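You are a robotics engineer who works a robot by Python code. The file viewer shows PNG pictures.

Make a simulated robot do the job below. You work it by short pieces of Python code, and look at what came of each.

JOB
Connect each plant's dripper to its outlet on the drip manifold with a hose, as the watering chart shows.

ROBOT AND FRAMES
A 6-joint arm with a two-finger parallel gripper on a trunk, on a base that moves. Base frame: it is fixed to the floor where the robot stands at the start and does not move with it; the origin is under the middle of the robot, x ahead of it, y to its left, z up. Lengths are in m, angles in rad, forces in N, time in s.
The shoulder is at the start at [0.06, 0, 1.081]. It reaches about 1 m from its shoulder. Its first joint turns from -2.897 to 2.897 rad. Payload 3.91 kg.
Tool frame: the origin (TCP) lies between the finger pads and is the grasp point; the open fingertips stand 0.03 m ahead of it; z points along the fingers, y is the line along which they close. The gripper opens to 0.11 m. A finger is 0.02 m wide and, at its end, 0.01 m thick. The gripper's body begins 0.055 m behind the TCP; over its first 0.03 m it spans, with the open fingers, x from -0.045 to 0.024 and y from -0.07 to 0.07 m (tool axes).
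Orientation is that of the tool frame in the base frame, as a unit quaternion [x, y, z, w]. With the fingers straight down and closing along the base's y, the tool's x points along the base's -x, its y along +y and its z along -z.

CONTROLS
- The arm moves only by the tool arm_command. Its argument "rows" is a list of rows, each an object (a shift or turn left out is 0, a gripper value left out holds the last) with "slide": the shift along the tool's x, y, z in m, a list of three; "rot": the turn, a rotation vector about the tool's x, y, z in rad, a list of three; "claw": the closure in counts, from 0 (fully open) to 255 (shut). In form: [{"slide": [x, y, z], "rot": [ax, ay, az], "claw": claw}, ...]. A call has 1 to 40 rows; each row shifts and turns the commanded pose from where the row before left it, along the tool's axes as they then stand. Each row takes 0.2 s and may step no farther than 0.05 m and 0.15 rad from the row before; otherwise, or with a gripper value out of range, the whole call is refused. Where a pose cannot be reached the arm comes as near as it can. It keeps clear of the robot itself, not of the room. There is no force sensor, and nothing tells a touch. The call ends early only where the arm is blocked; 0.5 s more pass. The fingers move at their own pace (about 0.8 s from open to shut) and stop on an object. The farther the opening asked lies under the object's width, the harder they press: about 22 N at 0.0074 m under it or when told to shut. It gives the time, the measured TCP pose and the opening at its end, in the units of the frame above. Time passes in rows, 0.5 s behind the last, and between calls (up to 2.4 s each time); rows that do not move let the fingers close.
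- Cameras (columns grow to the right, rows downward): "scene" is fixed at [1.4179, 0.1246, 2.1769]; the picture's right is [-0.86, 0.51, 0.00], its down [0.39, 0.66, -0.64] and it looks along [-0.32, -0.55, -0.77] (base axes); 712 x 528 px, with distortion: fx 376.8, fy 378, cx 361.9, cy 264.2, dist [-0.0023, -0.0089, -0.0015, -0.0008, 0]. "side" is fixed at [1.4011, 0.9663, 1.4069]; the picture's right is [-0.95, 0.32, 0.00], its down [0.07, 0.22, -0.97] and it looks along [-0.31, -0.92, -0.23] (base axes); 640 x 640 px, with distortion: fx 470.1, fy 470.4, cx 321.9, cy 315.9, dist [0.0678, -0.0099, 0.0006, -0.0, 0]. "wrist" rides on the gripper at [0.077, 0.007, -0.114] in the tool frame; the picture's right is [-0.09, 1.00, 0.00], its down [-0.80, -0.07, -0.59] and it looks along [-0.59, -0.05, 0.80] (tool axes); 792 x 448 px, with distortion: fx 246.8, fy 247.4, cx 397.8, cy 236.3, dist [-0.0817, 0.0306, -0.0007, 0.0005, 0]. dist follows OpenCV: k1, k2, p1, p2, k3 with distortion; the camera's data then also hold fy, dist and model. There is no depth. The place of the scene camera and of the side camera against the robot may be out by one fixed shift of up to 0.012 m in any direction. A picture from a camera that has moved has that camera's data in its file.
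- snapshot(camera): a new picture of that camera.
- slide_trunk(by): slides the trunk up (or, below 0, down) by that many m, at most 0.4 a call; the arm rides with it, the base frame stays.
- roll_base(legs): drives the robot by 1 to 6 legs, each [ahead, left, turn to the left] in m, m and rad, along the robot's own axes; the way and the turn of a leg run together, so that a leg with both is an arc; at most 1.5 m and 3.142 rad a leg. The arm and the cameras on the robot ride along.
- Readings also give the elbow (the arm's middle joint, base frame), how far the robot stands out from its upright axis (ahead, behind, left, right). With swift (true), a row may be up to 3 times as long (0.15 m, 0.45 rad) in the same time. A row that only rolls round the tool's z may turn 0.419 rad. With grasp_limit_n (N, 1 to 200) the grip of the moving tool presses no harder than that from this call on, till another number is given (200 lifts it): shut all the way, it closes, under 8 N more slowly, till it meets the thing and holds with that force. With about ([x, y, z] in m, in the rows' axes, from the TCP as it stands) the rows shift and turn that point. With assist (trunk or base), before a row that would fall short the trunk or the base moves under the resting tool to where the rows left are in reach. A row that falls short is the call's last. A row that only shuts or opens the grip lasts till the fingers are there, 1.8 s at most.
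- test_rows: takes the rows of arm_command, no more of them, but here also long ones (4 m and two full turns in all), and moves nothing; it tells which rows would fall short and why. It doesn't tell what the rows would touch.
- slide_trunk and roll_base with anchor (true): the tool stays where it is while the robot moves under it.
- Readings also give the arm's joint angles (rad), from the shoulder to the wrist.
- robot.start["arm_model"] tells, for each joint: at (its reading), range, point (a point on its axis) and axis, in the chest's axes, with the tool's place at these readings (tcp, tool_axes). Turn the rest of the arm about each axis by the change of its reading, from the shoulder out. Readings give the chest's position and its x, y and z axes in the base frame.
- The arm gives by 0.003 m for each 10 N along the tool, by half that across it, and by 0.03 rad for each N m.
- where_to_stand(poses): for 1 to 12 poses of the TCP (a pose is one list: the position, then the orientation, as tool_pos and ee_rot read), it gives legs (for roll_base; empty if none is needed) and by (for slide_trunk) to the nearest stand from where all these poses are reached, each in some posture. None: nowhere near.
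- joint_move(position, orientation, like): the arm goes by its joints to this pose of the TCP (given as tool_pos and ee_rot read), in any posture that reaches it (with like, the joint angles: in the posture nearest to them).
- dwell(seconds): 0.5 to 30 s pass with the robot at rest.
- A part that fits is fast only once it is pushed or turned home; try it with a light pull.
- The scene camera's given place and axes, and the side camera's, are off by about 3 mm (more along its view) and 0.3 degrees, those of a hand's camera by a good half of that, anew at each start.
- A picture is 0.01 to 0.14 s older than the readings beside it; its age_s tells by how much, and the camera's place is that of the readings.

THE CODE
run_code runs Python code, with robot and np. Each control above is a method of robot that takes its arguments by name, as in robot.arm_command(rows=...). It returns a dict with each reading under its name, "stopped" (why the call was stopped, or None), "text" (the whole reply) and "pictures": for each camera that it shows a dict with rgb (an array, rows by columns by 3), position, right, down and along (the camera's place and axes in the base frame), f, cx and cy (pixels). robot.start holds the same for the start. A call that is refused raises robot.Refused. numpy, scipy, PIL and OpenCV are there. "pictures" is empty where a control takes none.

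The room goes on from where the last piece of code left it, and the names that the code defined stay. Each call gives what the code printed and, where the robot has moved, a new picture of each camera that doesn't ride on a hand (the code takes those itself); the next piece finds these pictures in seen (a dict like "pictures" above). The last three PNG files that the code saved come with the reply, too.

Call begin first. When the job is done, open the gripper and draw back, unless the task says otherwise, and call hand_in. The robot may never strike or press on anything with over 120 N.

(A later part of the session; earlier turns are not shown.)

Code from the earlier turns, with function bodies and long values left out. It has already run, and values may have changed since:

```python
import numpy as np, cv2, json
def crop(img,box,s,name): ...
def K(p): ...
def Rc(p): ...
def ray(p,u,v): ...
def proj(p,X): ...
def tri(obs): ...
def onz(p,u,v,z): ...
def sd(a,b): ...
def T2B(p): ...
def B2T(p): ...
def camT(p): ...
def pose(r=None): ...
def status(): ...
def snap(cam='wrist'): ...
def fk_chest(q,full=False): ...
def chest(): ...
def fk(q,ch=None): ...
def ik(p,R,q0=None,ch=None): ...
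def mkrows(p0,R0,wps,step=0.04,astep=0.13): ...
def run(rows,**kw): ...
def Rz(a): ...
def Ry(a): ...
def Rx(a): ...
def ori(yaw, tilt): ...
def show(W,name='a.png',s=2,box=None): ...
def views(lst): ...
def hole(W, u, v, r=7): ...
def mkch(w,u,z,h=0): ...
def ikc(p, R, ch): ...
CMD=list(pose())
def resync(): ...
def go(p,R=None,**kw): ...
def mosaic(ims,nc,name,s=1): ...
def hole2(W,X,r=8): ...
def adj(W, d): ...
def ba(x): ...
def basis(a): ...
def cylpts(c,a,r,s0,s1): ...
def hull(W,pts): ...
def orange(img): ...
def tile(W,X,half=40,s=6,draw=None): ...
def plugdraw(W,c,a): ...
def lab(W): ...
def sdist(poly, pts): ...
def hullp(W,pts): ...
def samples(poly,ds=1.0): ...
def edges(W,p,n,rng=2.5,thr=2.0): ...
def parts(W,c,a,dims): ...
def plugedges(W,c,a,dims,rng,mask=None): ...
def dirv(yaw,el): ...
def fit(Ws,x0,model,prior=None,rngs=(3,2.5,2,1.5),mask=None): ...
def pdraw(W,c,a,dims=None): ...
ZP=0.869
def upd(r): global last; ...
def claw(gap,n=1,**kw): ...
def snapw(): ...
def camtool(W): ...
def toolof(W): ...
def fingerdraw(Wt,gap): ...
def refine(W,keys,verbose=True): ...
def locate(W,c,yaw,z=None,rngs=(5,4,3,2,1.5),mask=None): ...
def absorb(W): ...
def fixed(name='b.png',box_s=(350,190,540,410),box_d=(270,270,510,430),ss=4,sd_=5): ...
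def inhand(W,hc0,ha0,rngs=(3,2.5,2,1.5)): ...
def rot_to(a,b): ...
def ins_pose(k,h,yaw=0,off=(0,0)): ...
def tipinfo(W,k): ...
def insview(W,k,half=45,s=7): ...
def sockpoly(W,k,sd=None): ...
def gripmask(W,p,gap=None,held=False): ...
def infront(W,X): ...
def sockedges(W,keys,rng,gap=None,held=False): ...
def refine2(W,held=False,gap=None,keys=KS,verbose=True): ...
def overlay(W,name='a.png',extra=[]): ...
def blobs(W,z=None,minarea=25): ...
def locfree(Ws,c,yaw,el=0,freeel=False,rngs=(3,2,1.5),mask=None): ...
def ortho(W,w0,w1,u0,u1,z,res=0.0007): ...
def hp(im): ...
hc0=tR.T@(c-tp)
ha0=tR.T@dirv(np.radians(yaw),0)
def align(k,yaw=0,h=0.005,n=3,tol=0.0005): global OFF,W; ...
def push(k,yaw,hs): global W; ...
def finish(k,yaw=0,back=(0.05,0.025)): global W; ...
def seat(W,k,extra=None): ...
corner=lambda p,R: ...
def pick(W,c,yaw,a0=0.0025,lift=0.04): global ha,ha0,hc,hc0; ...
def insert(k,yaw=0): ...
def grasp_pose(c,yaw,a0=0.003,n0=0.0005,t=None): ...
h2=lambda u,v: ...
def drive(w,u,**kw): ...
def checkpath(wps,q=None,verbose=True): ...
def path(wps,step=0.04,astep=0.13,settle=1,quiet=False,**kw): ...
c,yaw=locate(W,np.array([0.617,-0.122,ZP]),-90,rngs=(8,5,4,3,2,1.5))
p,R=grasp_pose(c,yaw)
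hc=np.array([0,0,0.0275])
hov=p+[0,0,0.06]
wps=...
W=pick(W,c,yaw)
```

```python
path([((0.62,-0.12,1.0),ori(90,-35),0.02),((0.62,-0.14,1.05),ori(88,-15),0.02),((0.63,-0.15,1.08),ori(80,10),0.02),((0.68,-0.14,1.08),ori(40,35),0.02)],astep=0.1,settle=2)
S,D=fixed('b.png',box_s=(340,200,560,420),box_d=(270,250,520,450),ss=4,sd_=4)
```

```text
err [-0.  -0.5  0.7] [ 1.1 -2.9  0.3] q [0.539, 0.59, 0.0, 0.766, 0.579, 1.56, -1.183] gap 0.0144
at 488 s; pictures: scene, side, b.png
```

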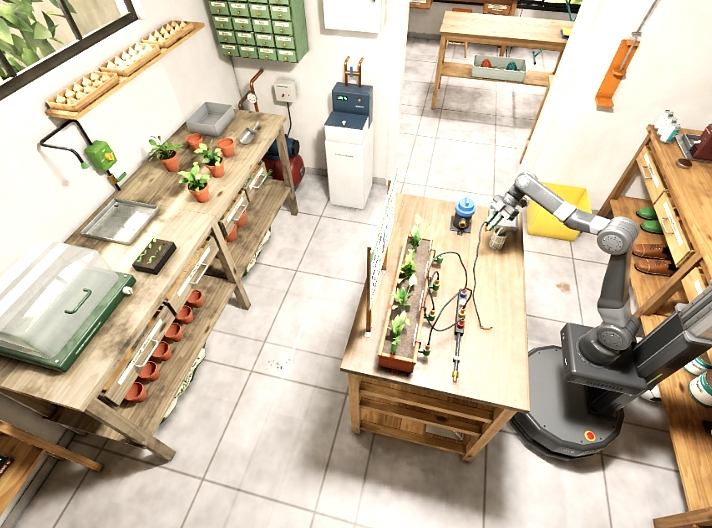

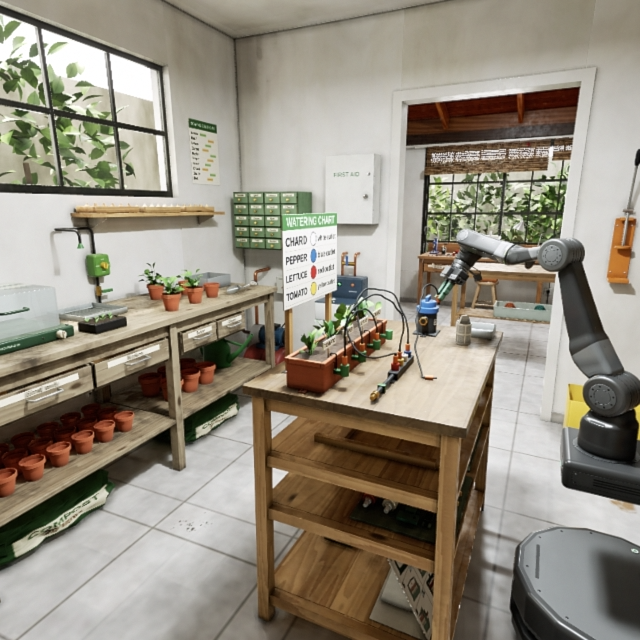

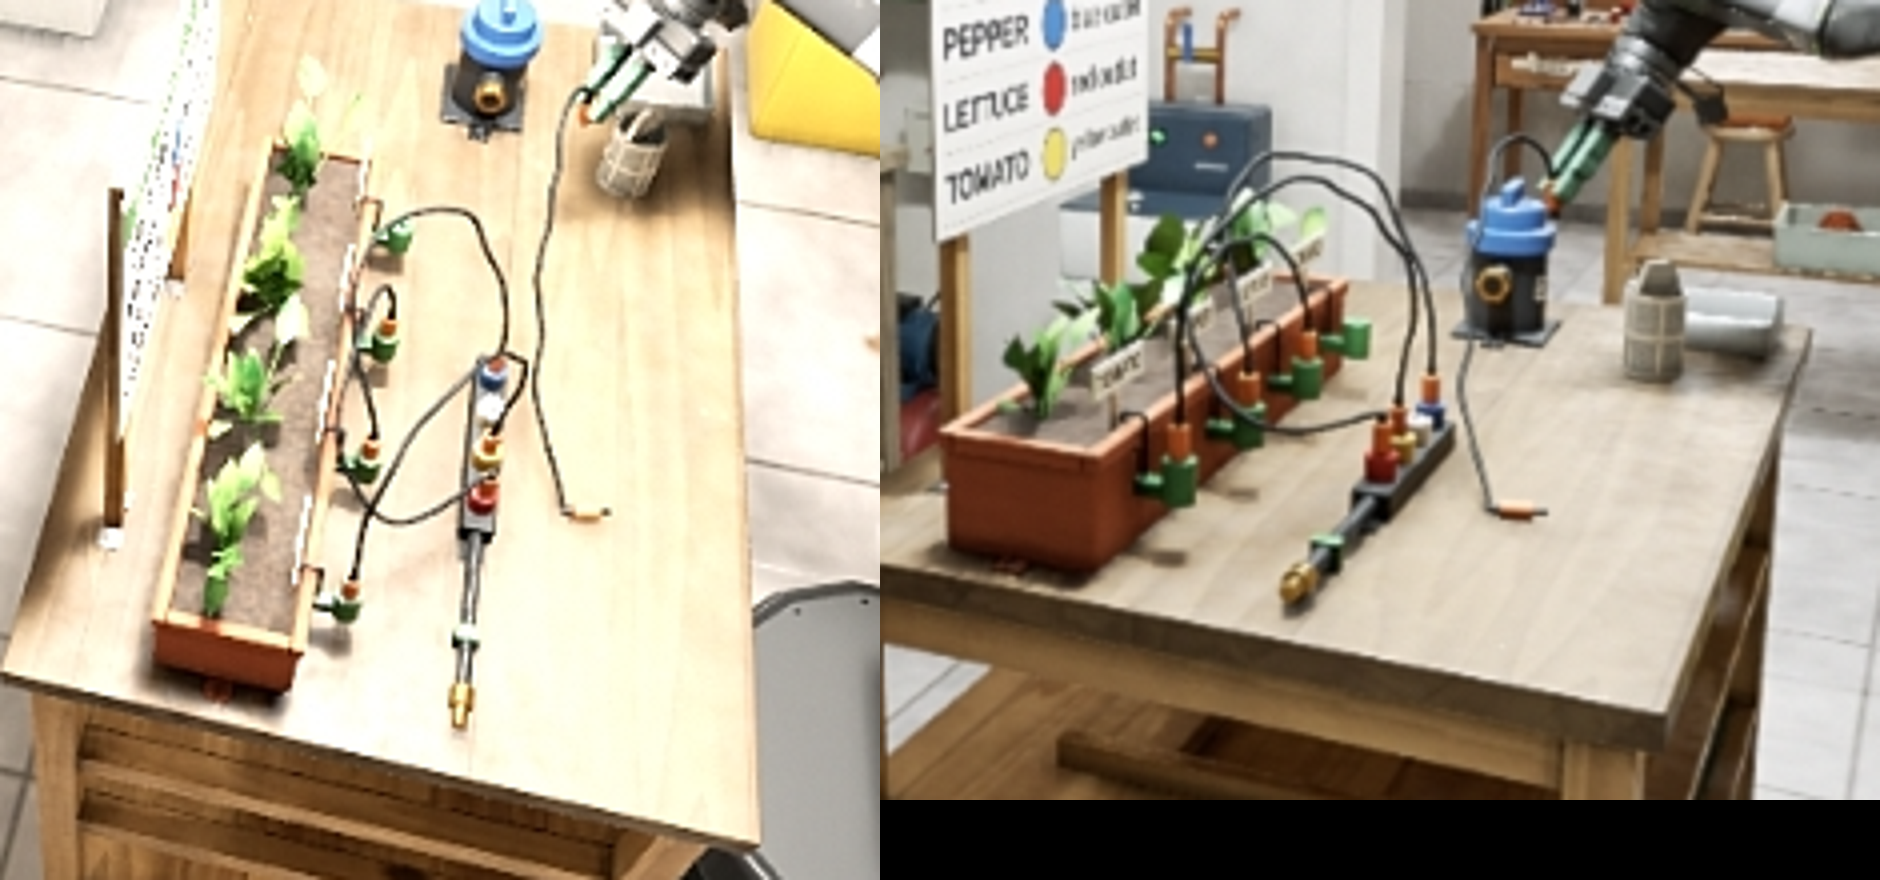

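```python
wps=[((0.60,-0.15,1.14),ori(65,25),0.02),((0.52,-0.16,1.17),ori(80,25),0.02)]
print(checkpath(wps))
path(wps,astep=0.1,settle=2)
S,D=fixed('b.png',box_s=(340,200,560,420),box_d=(270,250,520,450),ss=4,sd_=4)
```

```text
chk [ 0.6  -0.15  1.14] [ 0.57  0.58  0.    0.59  0.48  2.   -1.52] err 0.0 j6 1.62 2.0
  chk [ 0.52 -0.16  1.17] [ 0.65  0.43  0.    0.78  0.43  2.01 -1.86] err 0.036 j6 2.01 2.01
0.03599930915547046
  chk [ 0.6  -0.15  1.14] [ 0.57  0.58  0.    0.59  0.48  2.   -1.52] err 0.0 j6 1.62 2.0
  chk [ 0.52 -0.16  1.17] [ 0.65  0.43  0.    0.78  0.43  2.01 -1.86] err 0.036 j6 2.01 2.01
Traceback (most recent call last):
  File "code79", line 3, in <module>
    path(wps,astep=0.1,settle=2)
    ~~~~^^^^^^^^^^^^^^^^^^^^^^^^
  File "code65", line 14, in path
    if checkpath(wps,verbose=False)>0.001: checkpath(wps);raise RuntimeError('path not reachable')
                                                          ^^^^^^^^^^^^^^^^^^^^^^^^^^^^^^^^^^^^^^^^
RuntimeError: path not reachable
at 488 s; pictures: none, as the robot has not moved
```

```python
wps=[((0.60,-0.14,1.11),ori(50,35),0.02),((0.53,-0.14,1.12),ori(55,35),0.02)]
print(checkpath(wps))
path(wps,astep=0.1,settle=2)
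S,D=fixed('b.png',box_s=(340,200,560,420),box_d=(270,250,520,450),ss=4,sd_=4)
```

```text
chk [ 0.6  -0.14  1.11] [ 0.62  0.48  0.    0.83  0.62  1.74 -1.37] err 0.0 j6 1.58 1.74
  chk [ 0.53 -0.14  1.12] [ 0.71  0.39  0.    0.94  0.63  1.83 -1.51] err 0.0 j6 1.75 1.83
2.8153465494371164e-09
  err [-1.6 -3.1 -1.2] [-2.8  4.1  3.8] q [0.714, 0.389, 0.0, 0.939, 0.627, 1.833, -1.522] gap 0.0144
at 491 s; pictures: scene, side, b.png
```

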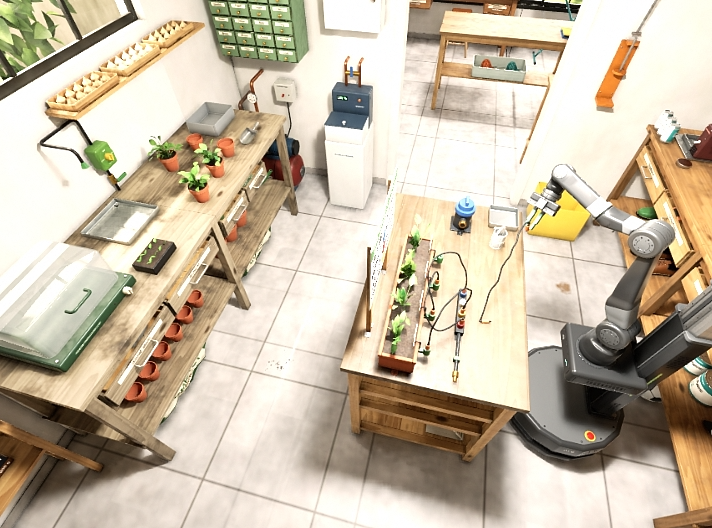

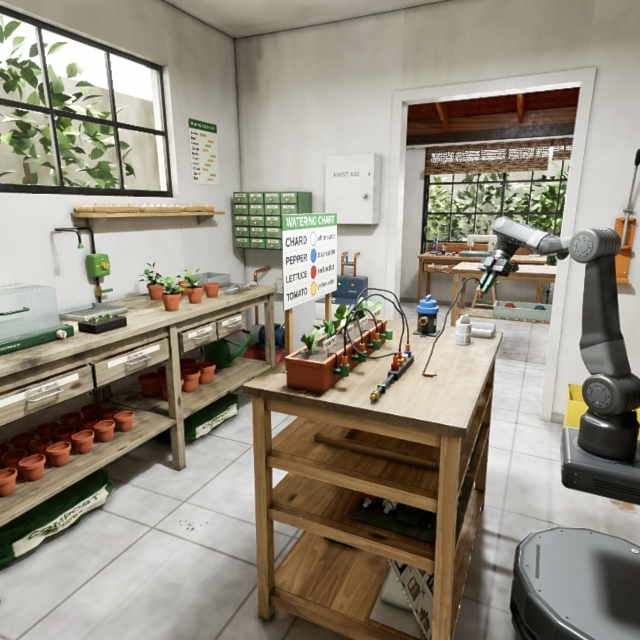

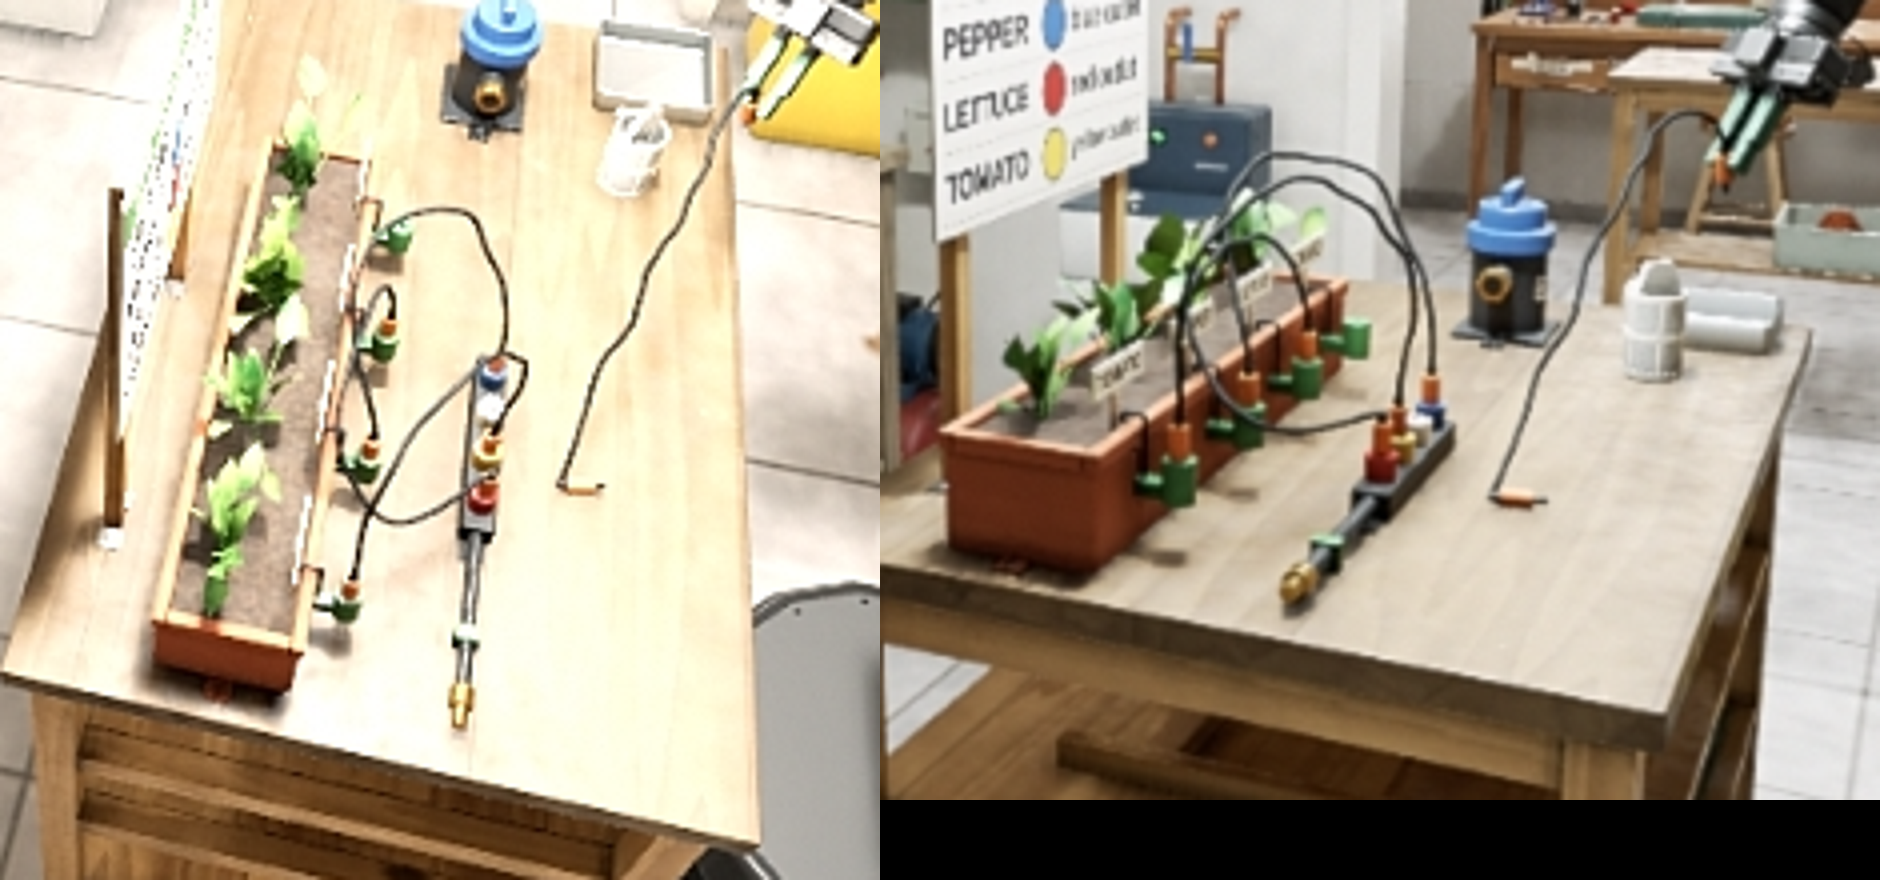

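```python
wps=[((0.53,-0.14,1.21),ori(40,45),0.02),((0.53,-0.14,1.25),ori(40,48),0.02)]
print(checkpath(wps))
path(wps,astep=0.1,settle=2)
S,D=fixed('b.png',box_s=(340,200,560,420),box_d=(270,250,520,450),ss=4,sd_=4)
```

```text
chk [ 0.53 -0.14  1.21] [ 0.78  0.32  0.    0.82  0.81  1.82 -1.21] err 0.0 j6 1.82 1.83
  chk [ 0.53 -0.14  1.25] [ 0.81  0.34  0.    0.7   0.89  1.88 -1.13] err 0.0 j6 1.82 1.88
1.1024129819045241e-11
  err [ 0.6 -1.4 -0.3] [ 0.  -7.2  2. ] q [0.813, 0.34, 0.0, 0.703, 0.895, 1.878, -1.136] gap 0.0144
at 493 s; pictures: scene, side, b.png
```

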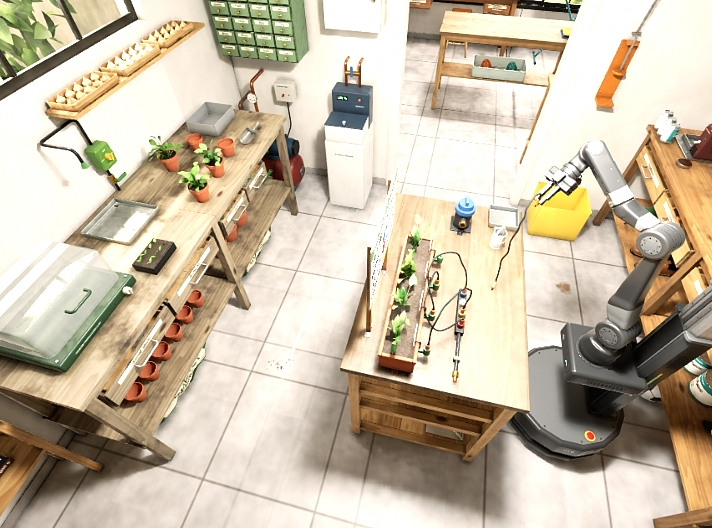

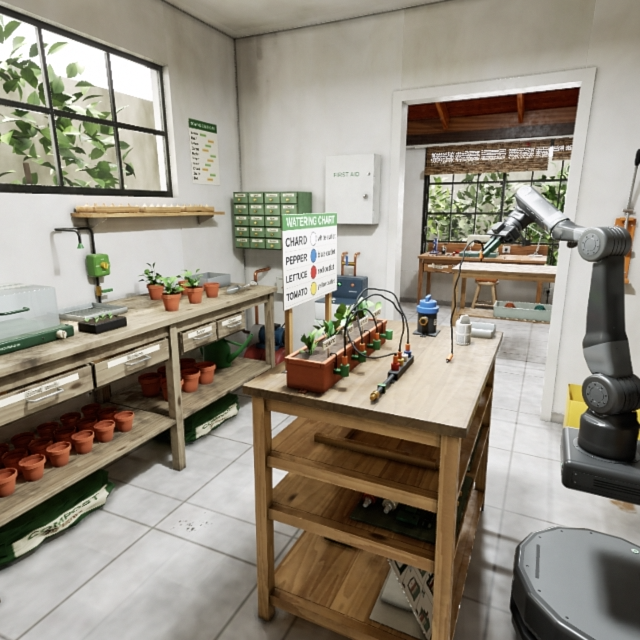

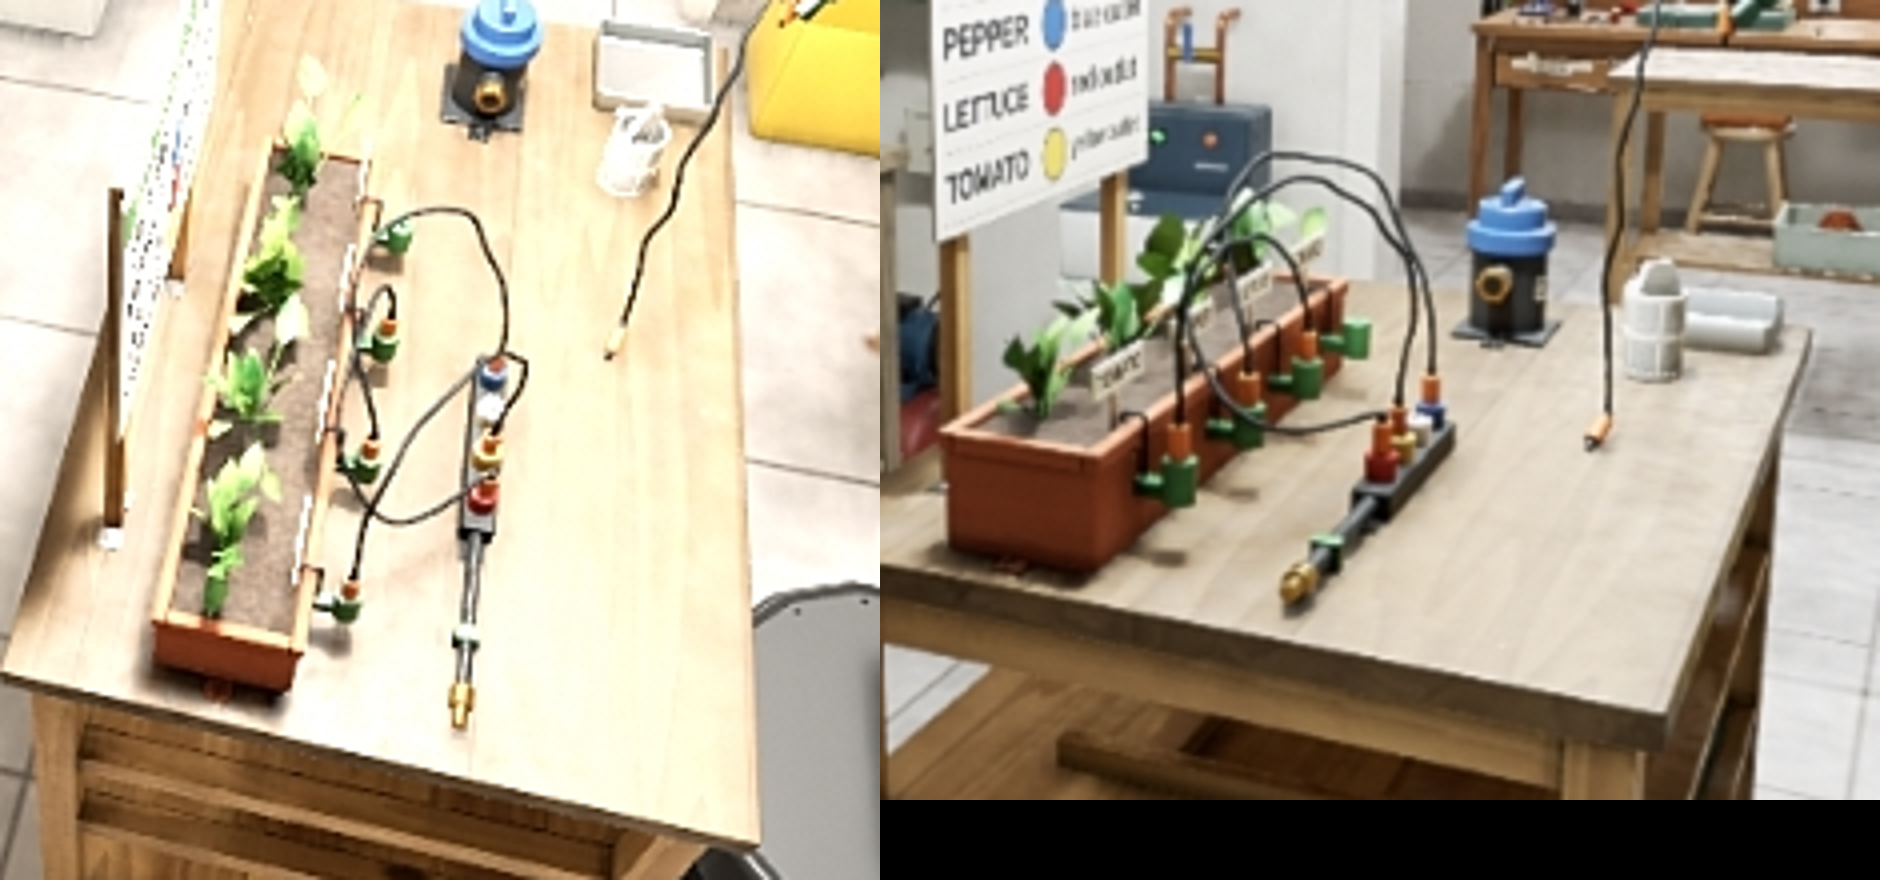

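```python
YW=30
pi,Ri=ins_pose('cha',0.012,YW)
wps=[((0.66,-0.17,1.18),ori(45,45),0.02),((0.76,-0.14,1.09),ori(40,45),0.02),(pi+[-0.02,-0.012,0.025],Ri,0.02)]
print(checkpath(wps+[(pi,Ri),ins_pose('cha',-0.02,YW)]))
path(wps,astep=0.1,settle=3)
S,D=fixed('b.png',box_s=(340,200,560,420),box_d=(270,250,520,450),ss=4,sd_=4)
W=snapw();show(W,'a.png')
```

```text
chk [ 0.66 -0.17  1.18] [ 0.66  0.64  0.    0.46  0.81  1.82 -1.15] err 0.0 j6 1.82 1.86
  chk [ 0.76 -0.14  1.09] [ 0.52  0.75  0.    0.53  0.73  1.54 -1.12] err 0.0 j6 1.54 1.78
  chk [ 0.82  -0.061  1.016] [ 0.34  0.74  0.    0.76  0.63  1.15 -0.98] err 0.0 j6 1.15 1.49
  chk [ 0.84  -0.049  0.991] [ 0.31  0.78  0.    0.75  0.63  1.1  -0.98] err 0.0 j6 1.1 1.14
  chk [ 0.84  -0.049  0.959] [ 0.31  0.8   0.    0.81  0.65  1.05 -1.03] err 0.0 j6 1.05 1.1
3.301078838738269e-08
  err [ 2.1 -0.9 -0.3] [ 2.4 -3.1  3.4] q [0.34, 0.738, 0.0, 0.756, 0.635, 1.155, -0.988] gap 0.0144
at 501 s; pictures: scene, side, b.png, a.png
```

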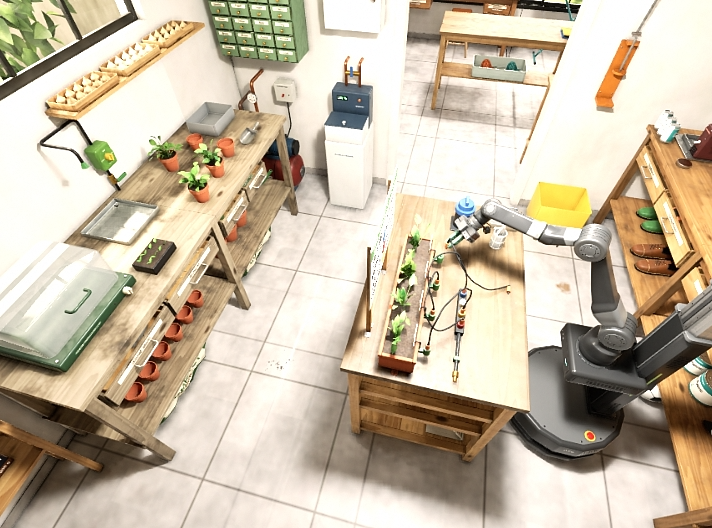

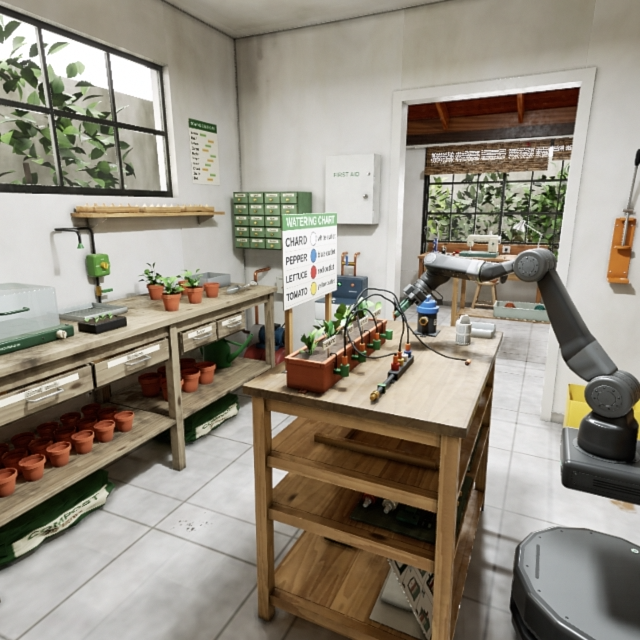

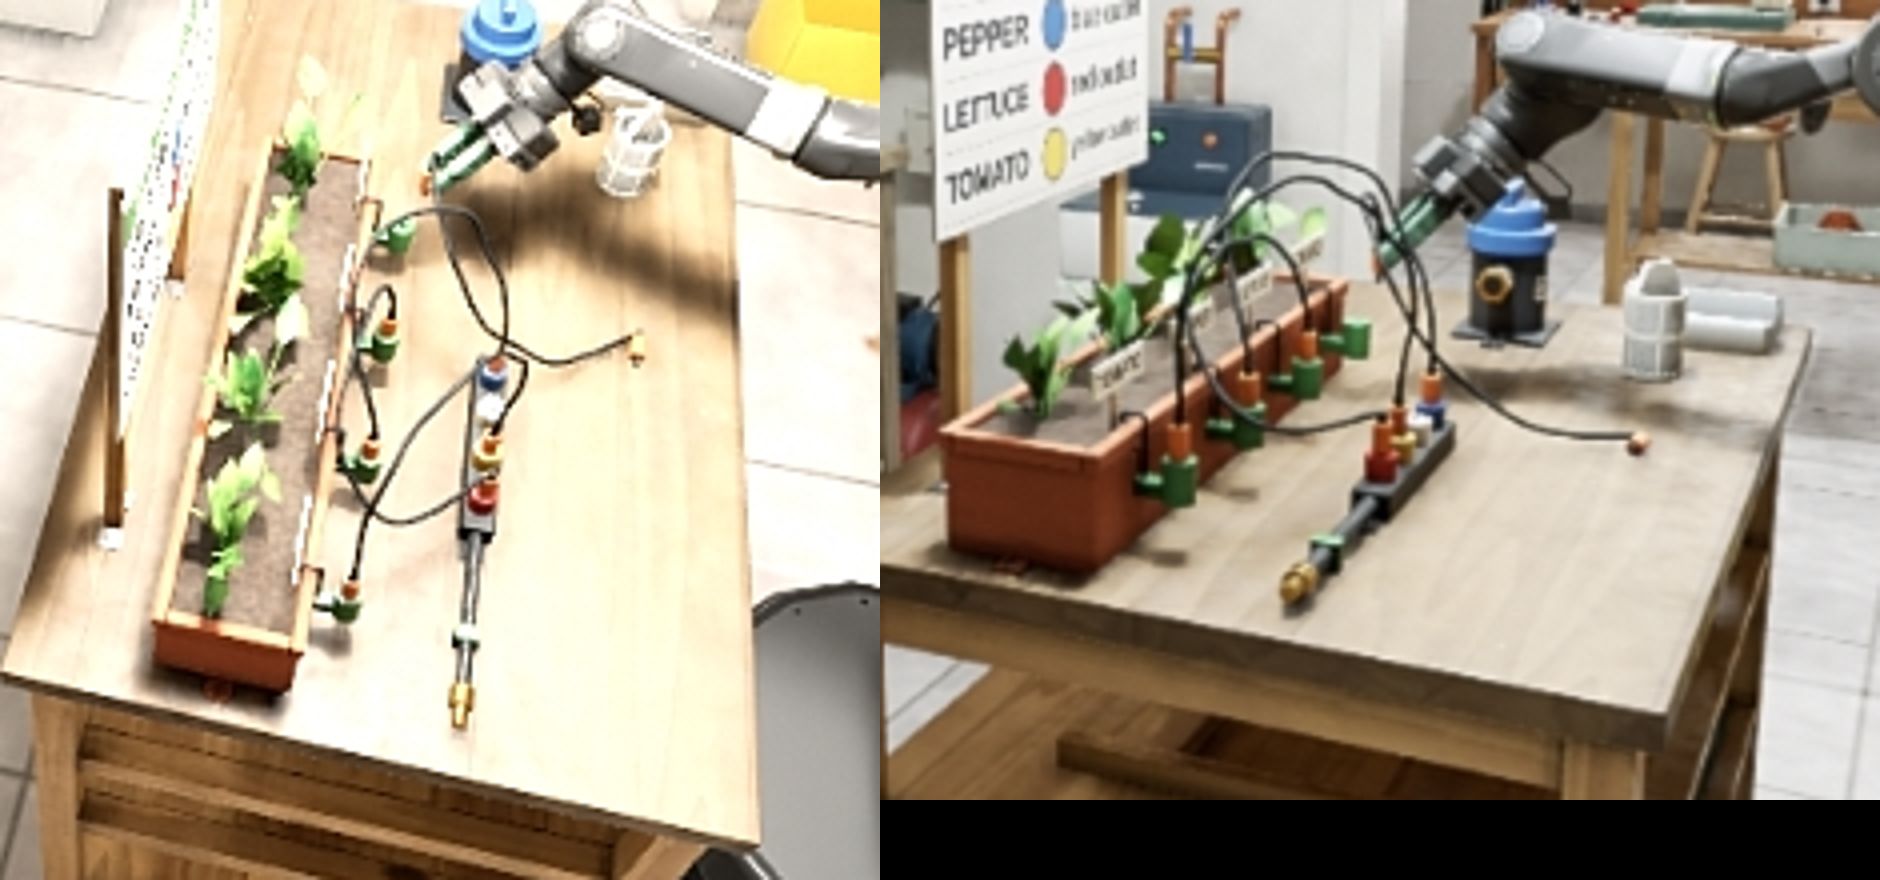

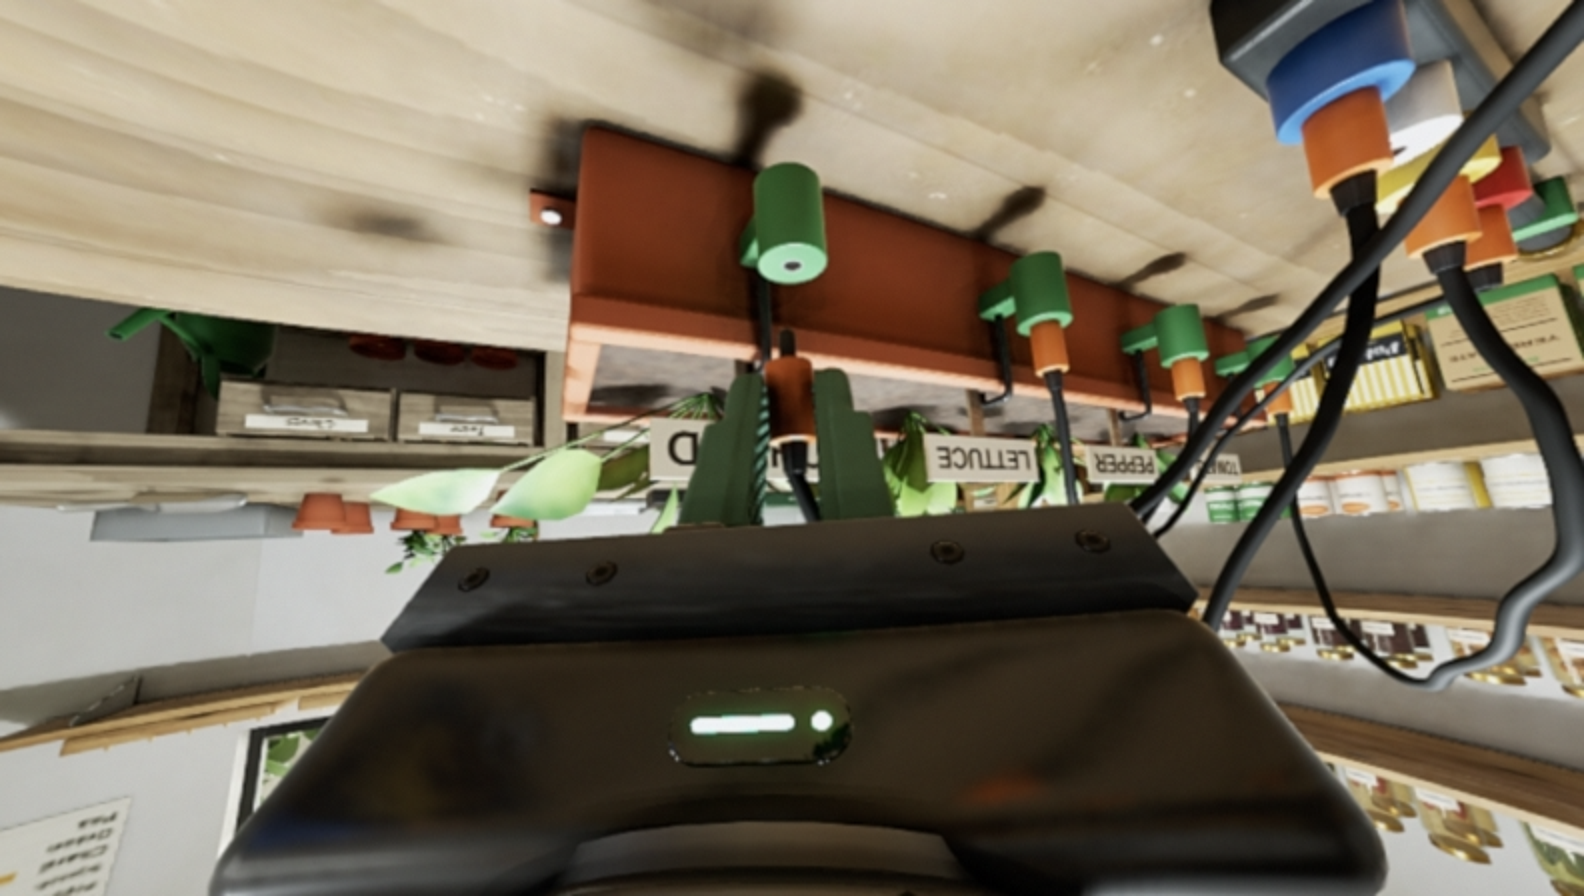

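```python
k='cha'
print(inhand(W,hc0,ha0),hc)
W=refine2(snapw(),True);tipinfo(W,k);absorb(W)
go(*ins_pose(k,0.012,YW),step=0.012,settle=3)
W=refine2(snapw(),True);tipinfo(W,k);absorb(W)
t=align(k,YW,n=2,tol=0.0008)
mosaic([insview(W,k,35,5)],1,'a.png');overlay(W,'b.png')
```

```text
inhand [-0.9 -0.4 26.4] shift [ 0.35 -0.35] rms 0.35
(array([-0.0009, -0.0004,  0.0264]), array([0.7077, 0.    , 0.7065])) [-0.0008 -0.0001  0.0265]
  refine2 {'blue': 104, 'wh': 61, 'yel': 53, 'red': 58, 'cha': 111, 'let': 65, 'pep': 53, 'tom': 45} [-1.5  0.6  1.  -1.6  0.1 -0.3] med 0.3
  tip-hole mm [-17.6  -13.17  36.9 ] axis [ 0.005  0.    -1.   ]
  err [-2.3 -0.4  0.1] [ 2.4 -3.1  3.4] q [0.311, 0.773, 0.0, 0.763, 0.635, 1.105, -0.99] gap 0.0144
  refine2 {'blue': 111, 'wh': 33, 'yel': 20, 'cha': 128, 'let': 72, 'pep': 55, 'tom': 51} [-0.7  1.3 -0.6 -1.   0.2 -1.2] med 0.27
  tip-hole mm [-0.92  0.32 12.4 ] axis [ 0.004 -0.001 -1.   ]
  refine2 {'blue': 114, 'wh': 16, 'yel': 6, 'cha': 120, 'let': 71, 'pep': 56, 'tom': 52} [-0.3 -0.1  0.1  0.1  0.2 -0.9] med 0.23
  tip-hole mm [-0.05  0.71  4.97] axis [-0.005 -0.002 -1.   ]
at 512 s; pictures: scene, side, a.png, b.png
```

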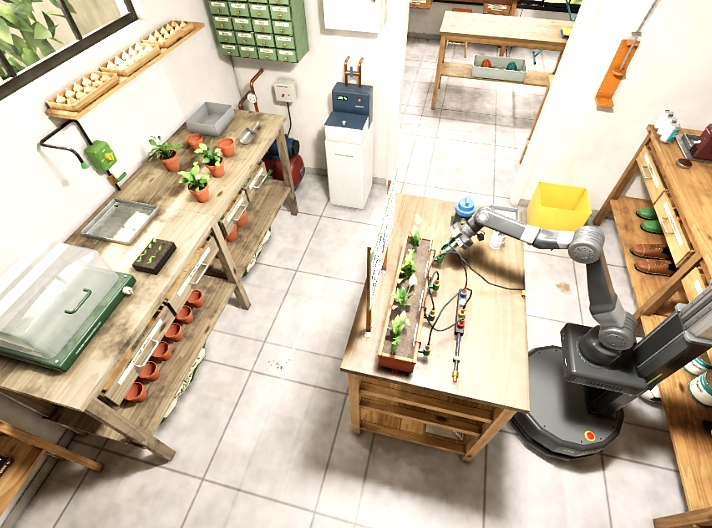

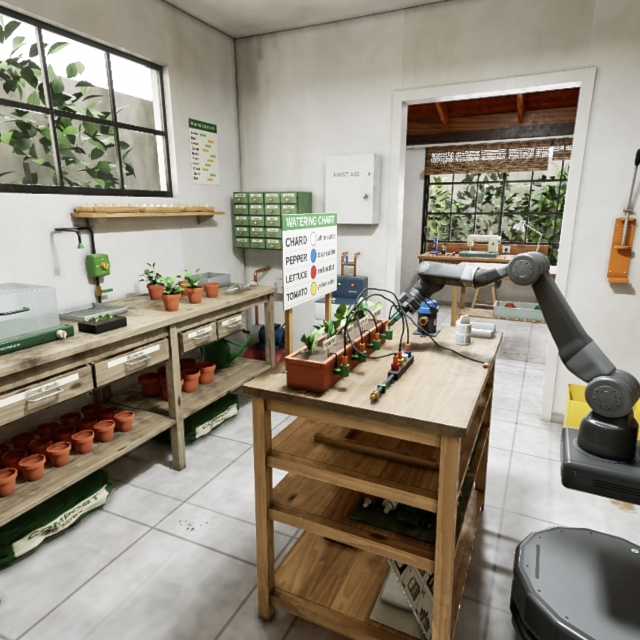

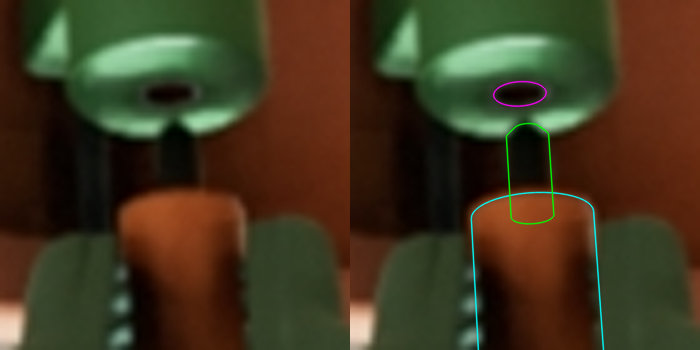

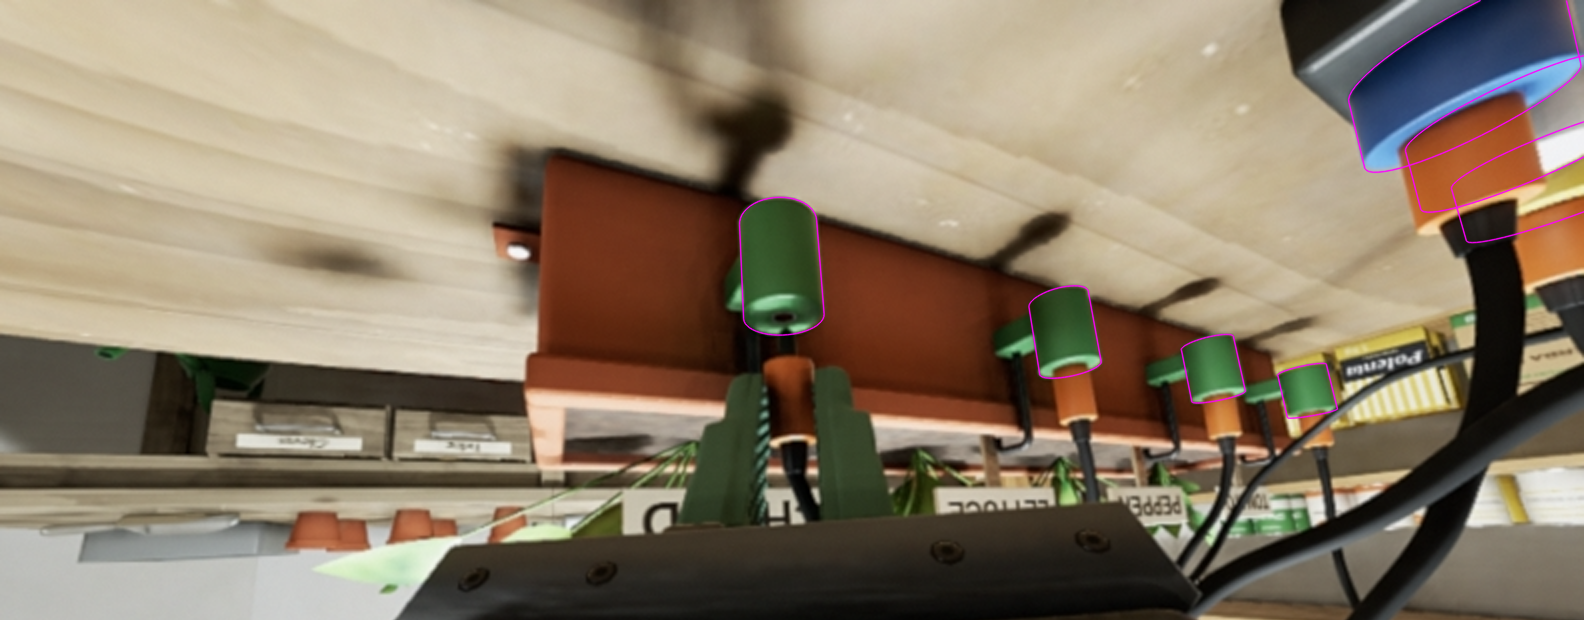

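```python
S,D=fixed('b.png',box_s=(420,220,560,350),box_d=(370,280,520,400),ss=6,sd_=6)
```

```text
at 512 s; pictures: b.png
```

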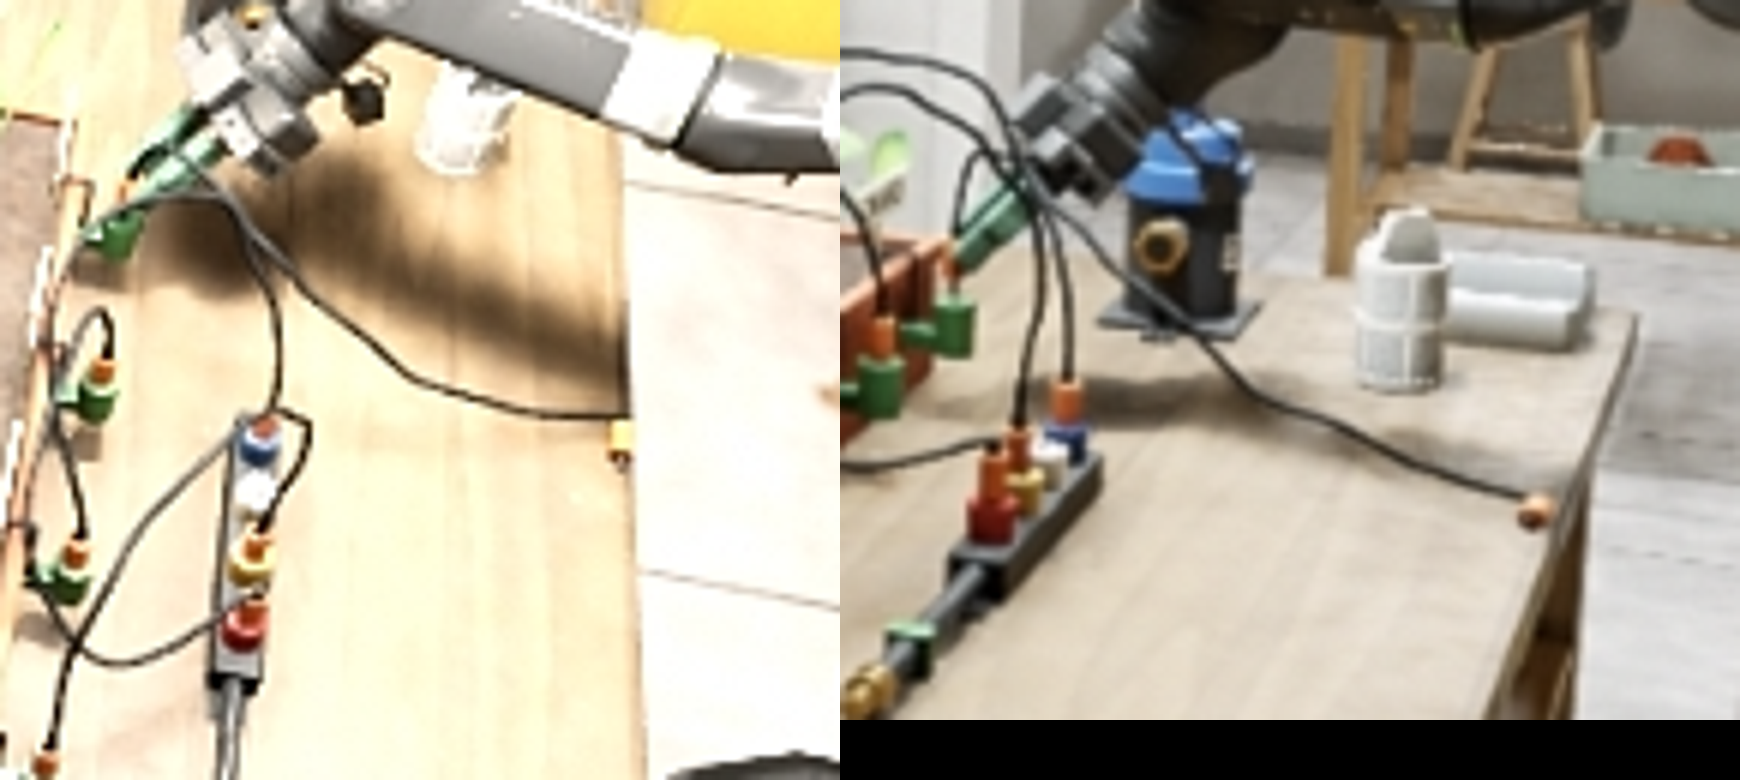

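```python
wps=[(CMD[0]+[-0.01,-0.006,0.03],CMD[1],0.01),((0.79,-0.10,1.12),ori(40,45),0.02),((0.70,-0.12,1.23),ori(45,50),0.02),((0.60,-0.04,1.31),ori(50,58),0.02),((0.56,0.06,1.31),ori(55,58),0.02)]
print(checkpath(wps))
```

```text
chk [ 0.83  -0.055  1.014] [ 0.32  0.75  0.    0.74  0.62  1.15 -0.96] err 0.0 j6 1.1 1.15
  chk [ 0.79 -0.1   1.12] [ 0.44  0.77  0.    0.41  0.7   1.57 -1.  ] err 0.0 j6 1.2 1.57
  chk [ 0.7  -0.12  1.23] [ 0.58  0.66  0.    0.31  0.88  1.81 -0.98] err 0.0 j6 1.6 1.81
  chk [ 0.6  -0.04  1.31] [ 0.62  0.37  0.    0.55  1.07  1.84 -0.97] err 0.0 j6 1.81 1.84
  chk [0.56 0.06 1.31] [ 0.46  0.18  0.    0.78  1.03  1.78 -0.98] err 0.0 j6 1.78 1.84
7.374631531393948e-08
at 512 s; pictures: none, as the robot has not moved
```

```python
path(wps,astep=0.1,settle=3)
S,D=fixed('b.png',box_s=(340,200,560,420),box_d=(270,220,520,420),ss=4,sd_=4)
```

```text
err [-1.   1.5 -0.1] [-0.6  4.1 -2.5] q [0.463, 0.185, 0.0, 0.78, 1.026, 1.777, -0.977] gap 0.0144
at 521 s; pictures: scene, side, b.png
```

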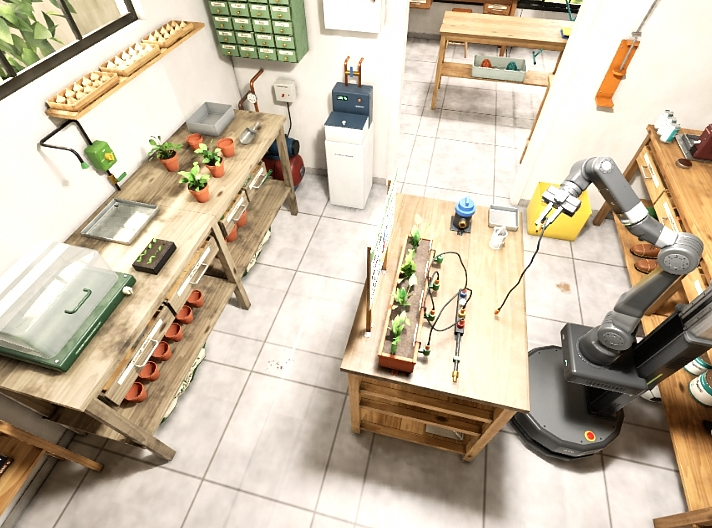

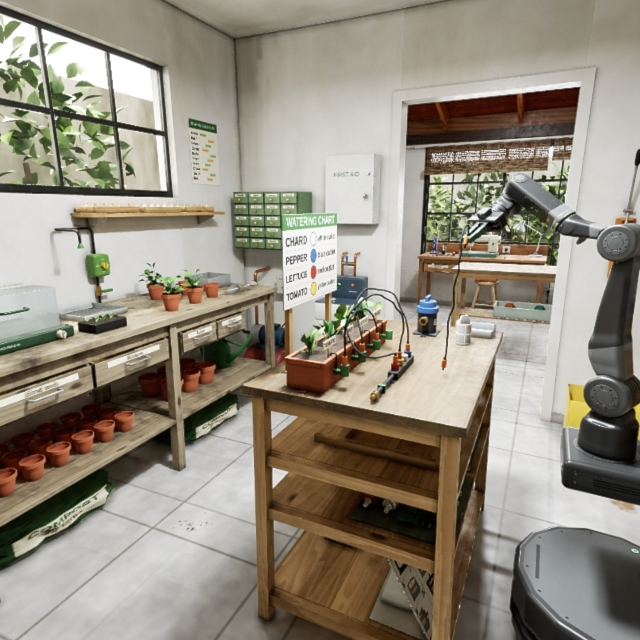

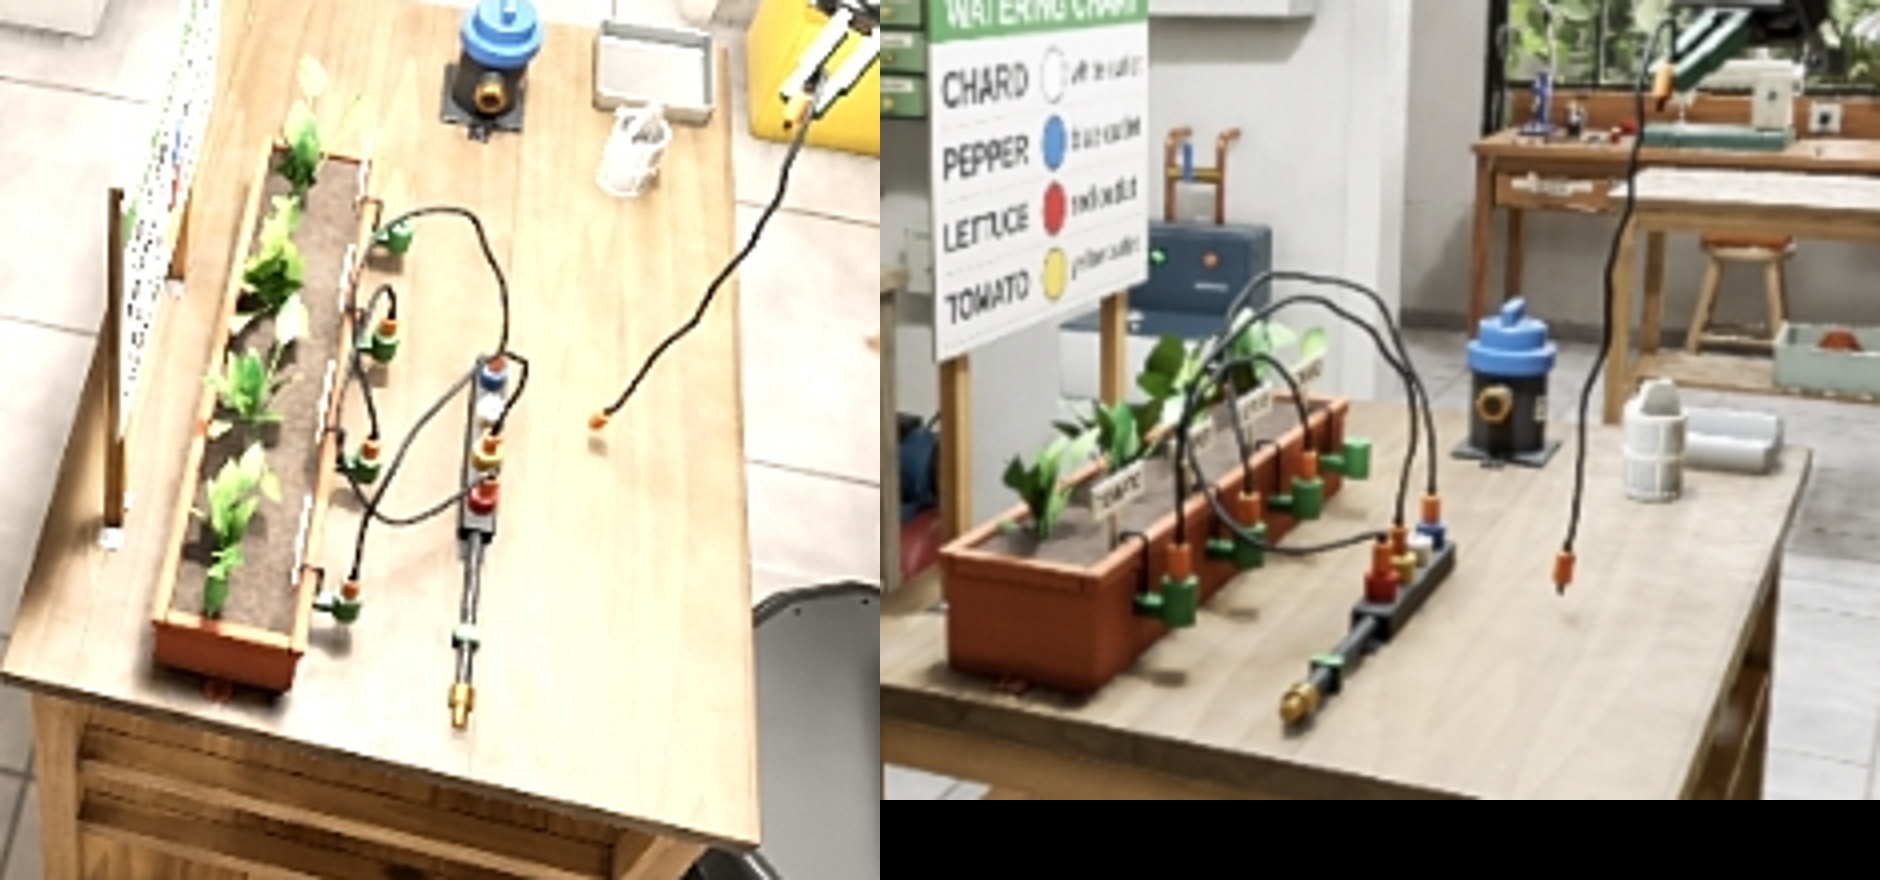

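```python
wps=[((0.55,0.10,1.30),ori(55,58),0.012),((0.56,0.06,1.275),ori(55,56),0.012),((0.60,-0.03,1.22),ori(52,50),0.02),((0.68,-0.10,1.13),ori(45,45),0.02),((0.76,-0.11,1.07),ori(38,45),0.02),(pi+[-0.02,-0.012,0.025],Ri,0.02)]
print(checkpath(wps))
path(wps,astep=0.1,settle=3)
S,D=fixed('b.png',box_s=(340,200,560,420),box_d=(270,250,520,450),ss=4,sd_=4)
W=snapw();show(W,'a.png')
```

```text
chk [0.55 0.1  1.3 ] [ 0.37  0.11  0.    0.89  0.98  1.69 -0.97] err 0.0 j6 1.69 1.76
  chk [0.56  0.06  1.275] [ 0.44  0.17  0.    0.89  0.98  1.73 -1.06] err 0.0 j6 1.69 1.73
  chk [ 0.6  -0.03  1.22] [ 0.54  0.33  0.    0.81  0.89  1.76 -1.17] err 0.0 j6 1.74 1.76
  chk [ 0.68 -0.1   1.13] [ 0.54  0.54  0.    0.74  0.76  1.61 -1.2 ] err 0.0 j6 1.61 1.74
  chk [ 0.76 -0.11  1.07] [ 0.47  0.69  0.    0.68  0.71  1.42 -1.12] err 0.0 j6 1.42 1.58
  chk [ 0.82  -0.061  1.016] [ 0.33  0.74  0.    0.76  0.63  1.15 -0.98] err 0.0 j6 1.15 1.39
1.5016128435555444e-08
  err [-1.7  1.5  0.6] [ 1.2  6.2 -7.7] q [0.335, 0.731, 0.0, 0.766, 0.625, 1.155, -0.972] gap 0.0144
at 531 s; pictures: scene, side, b.png, a.png
```

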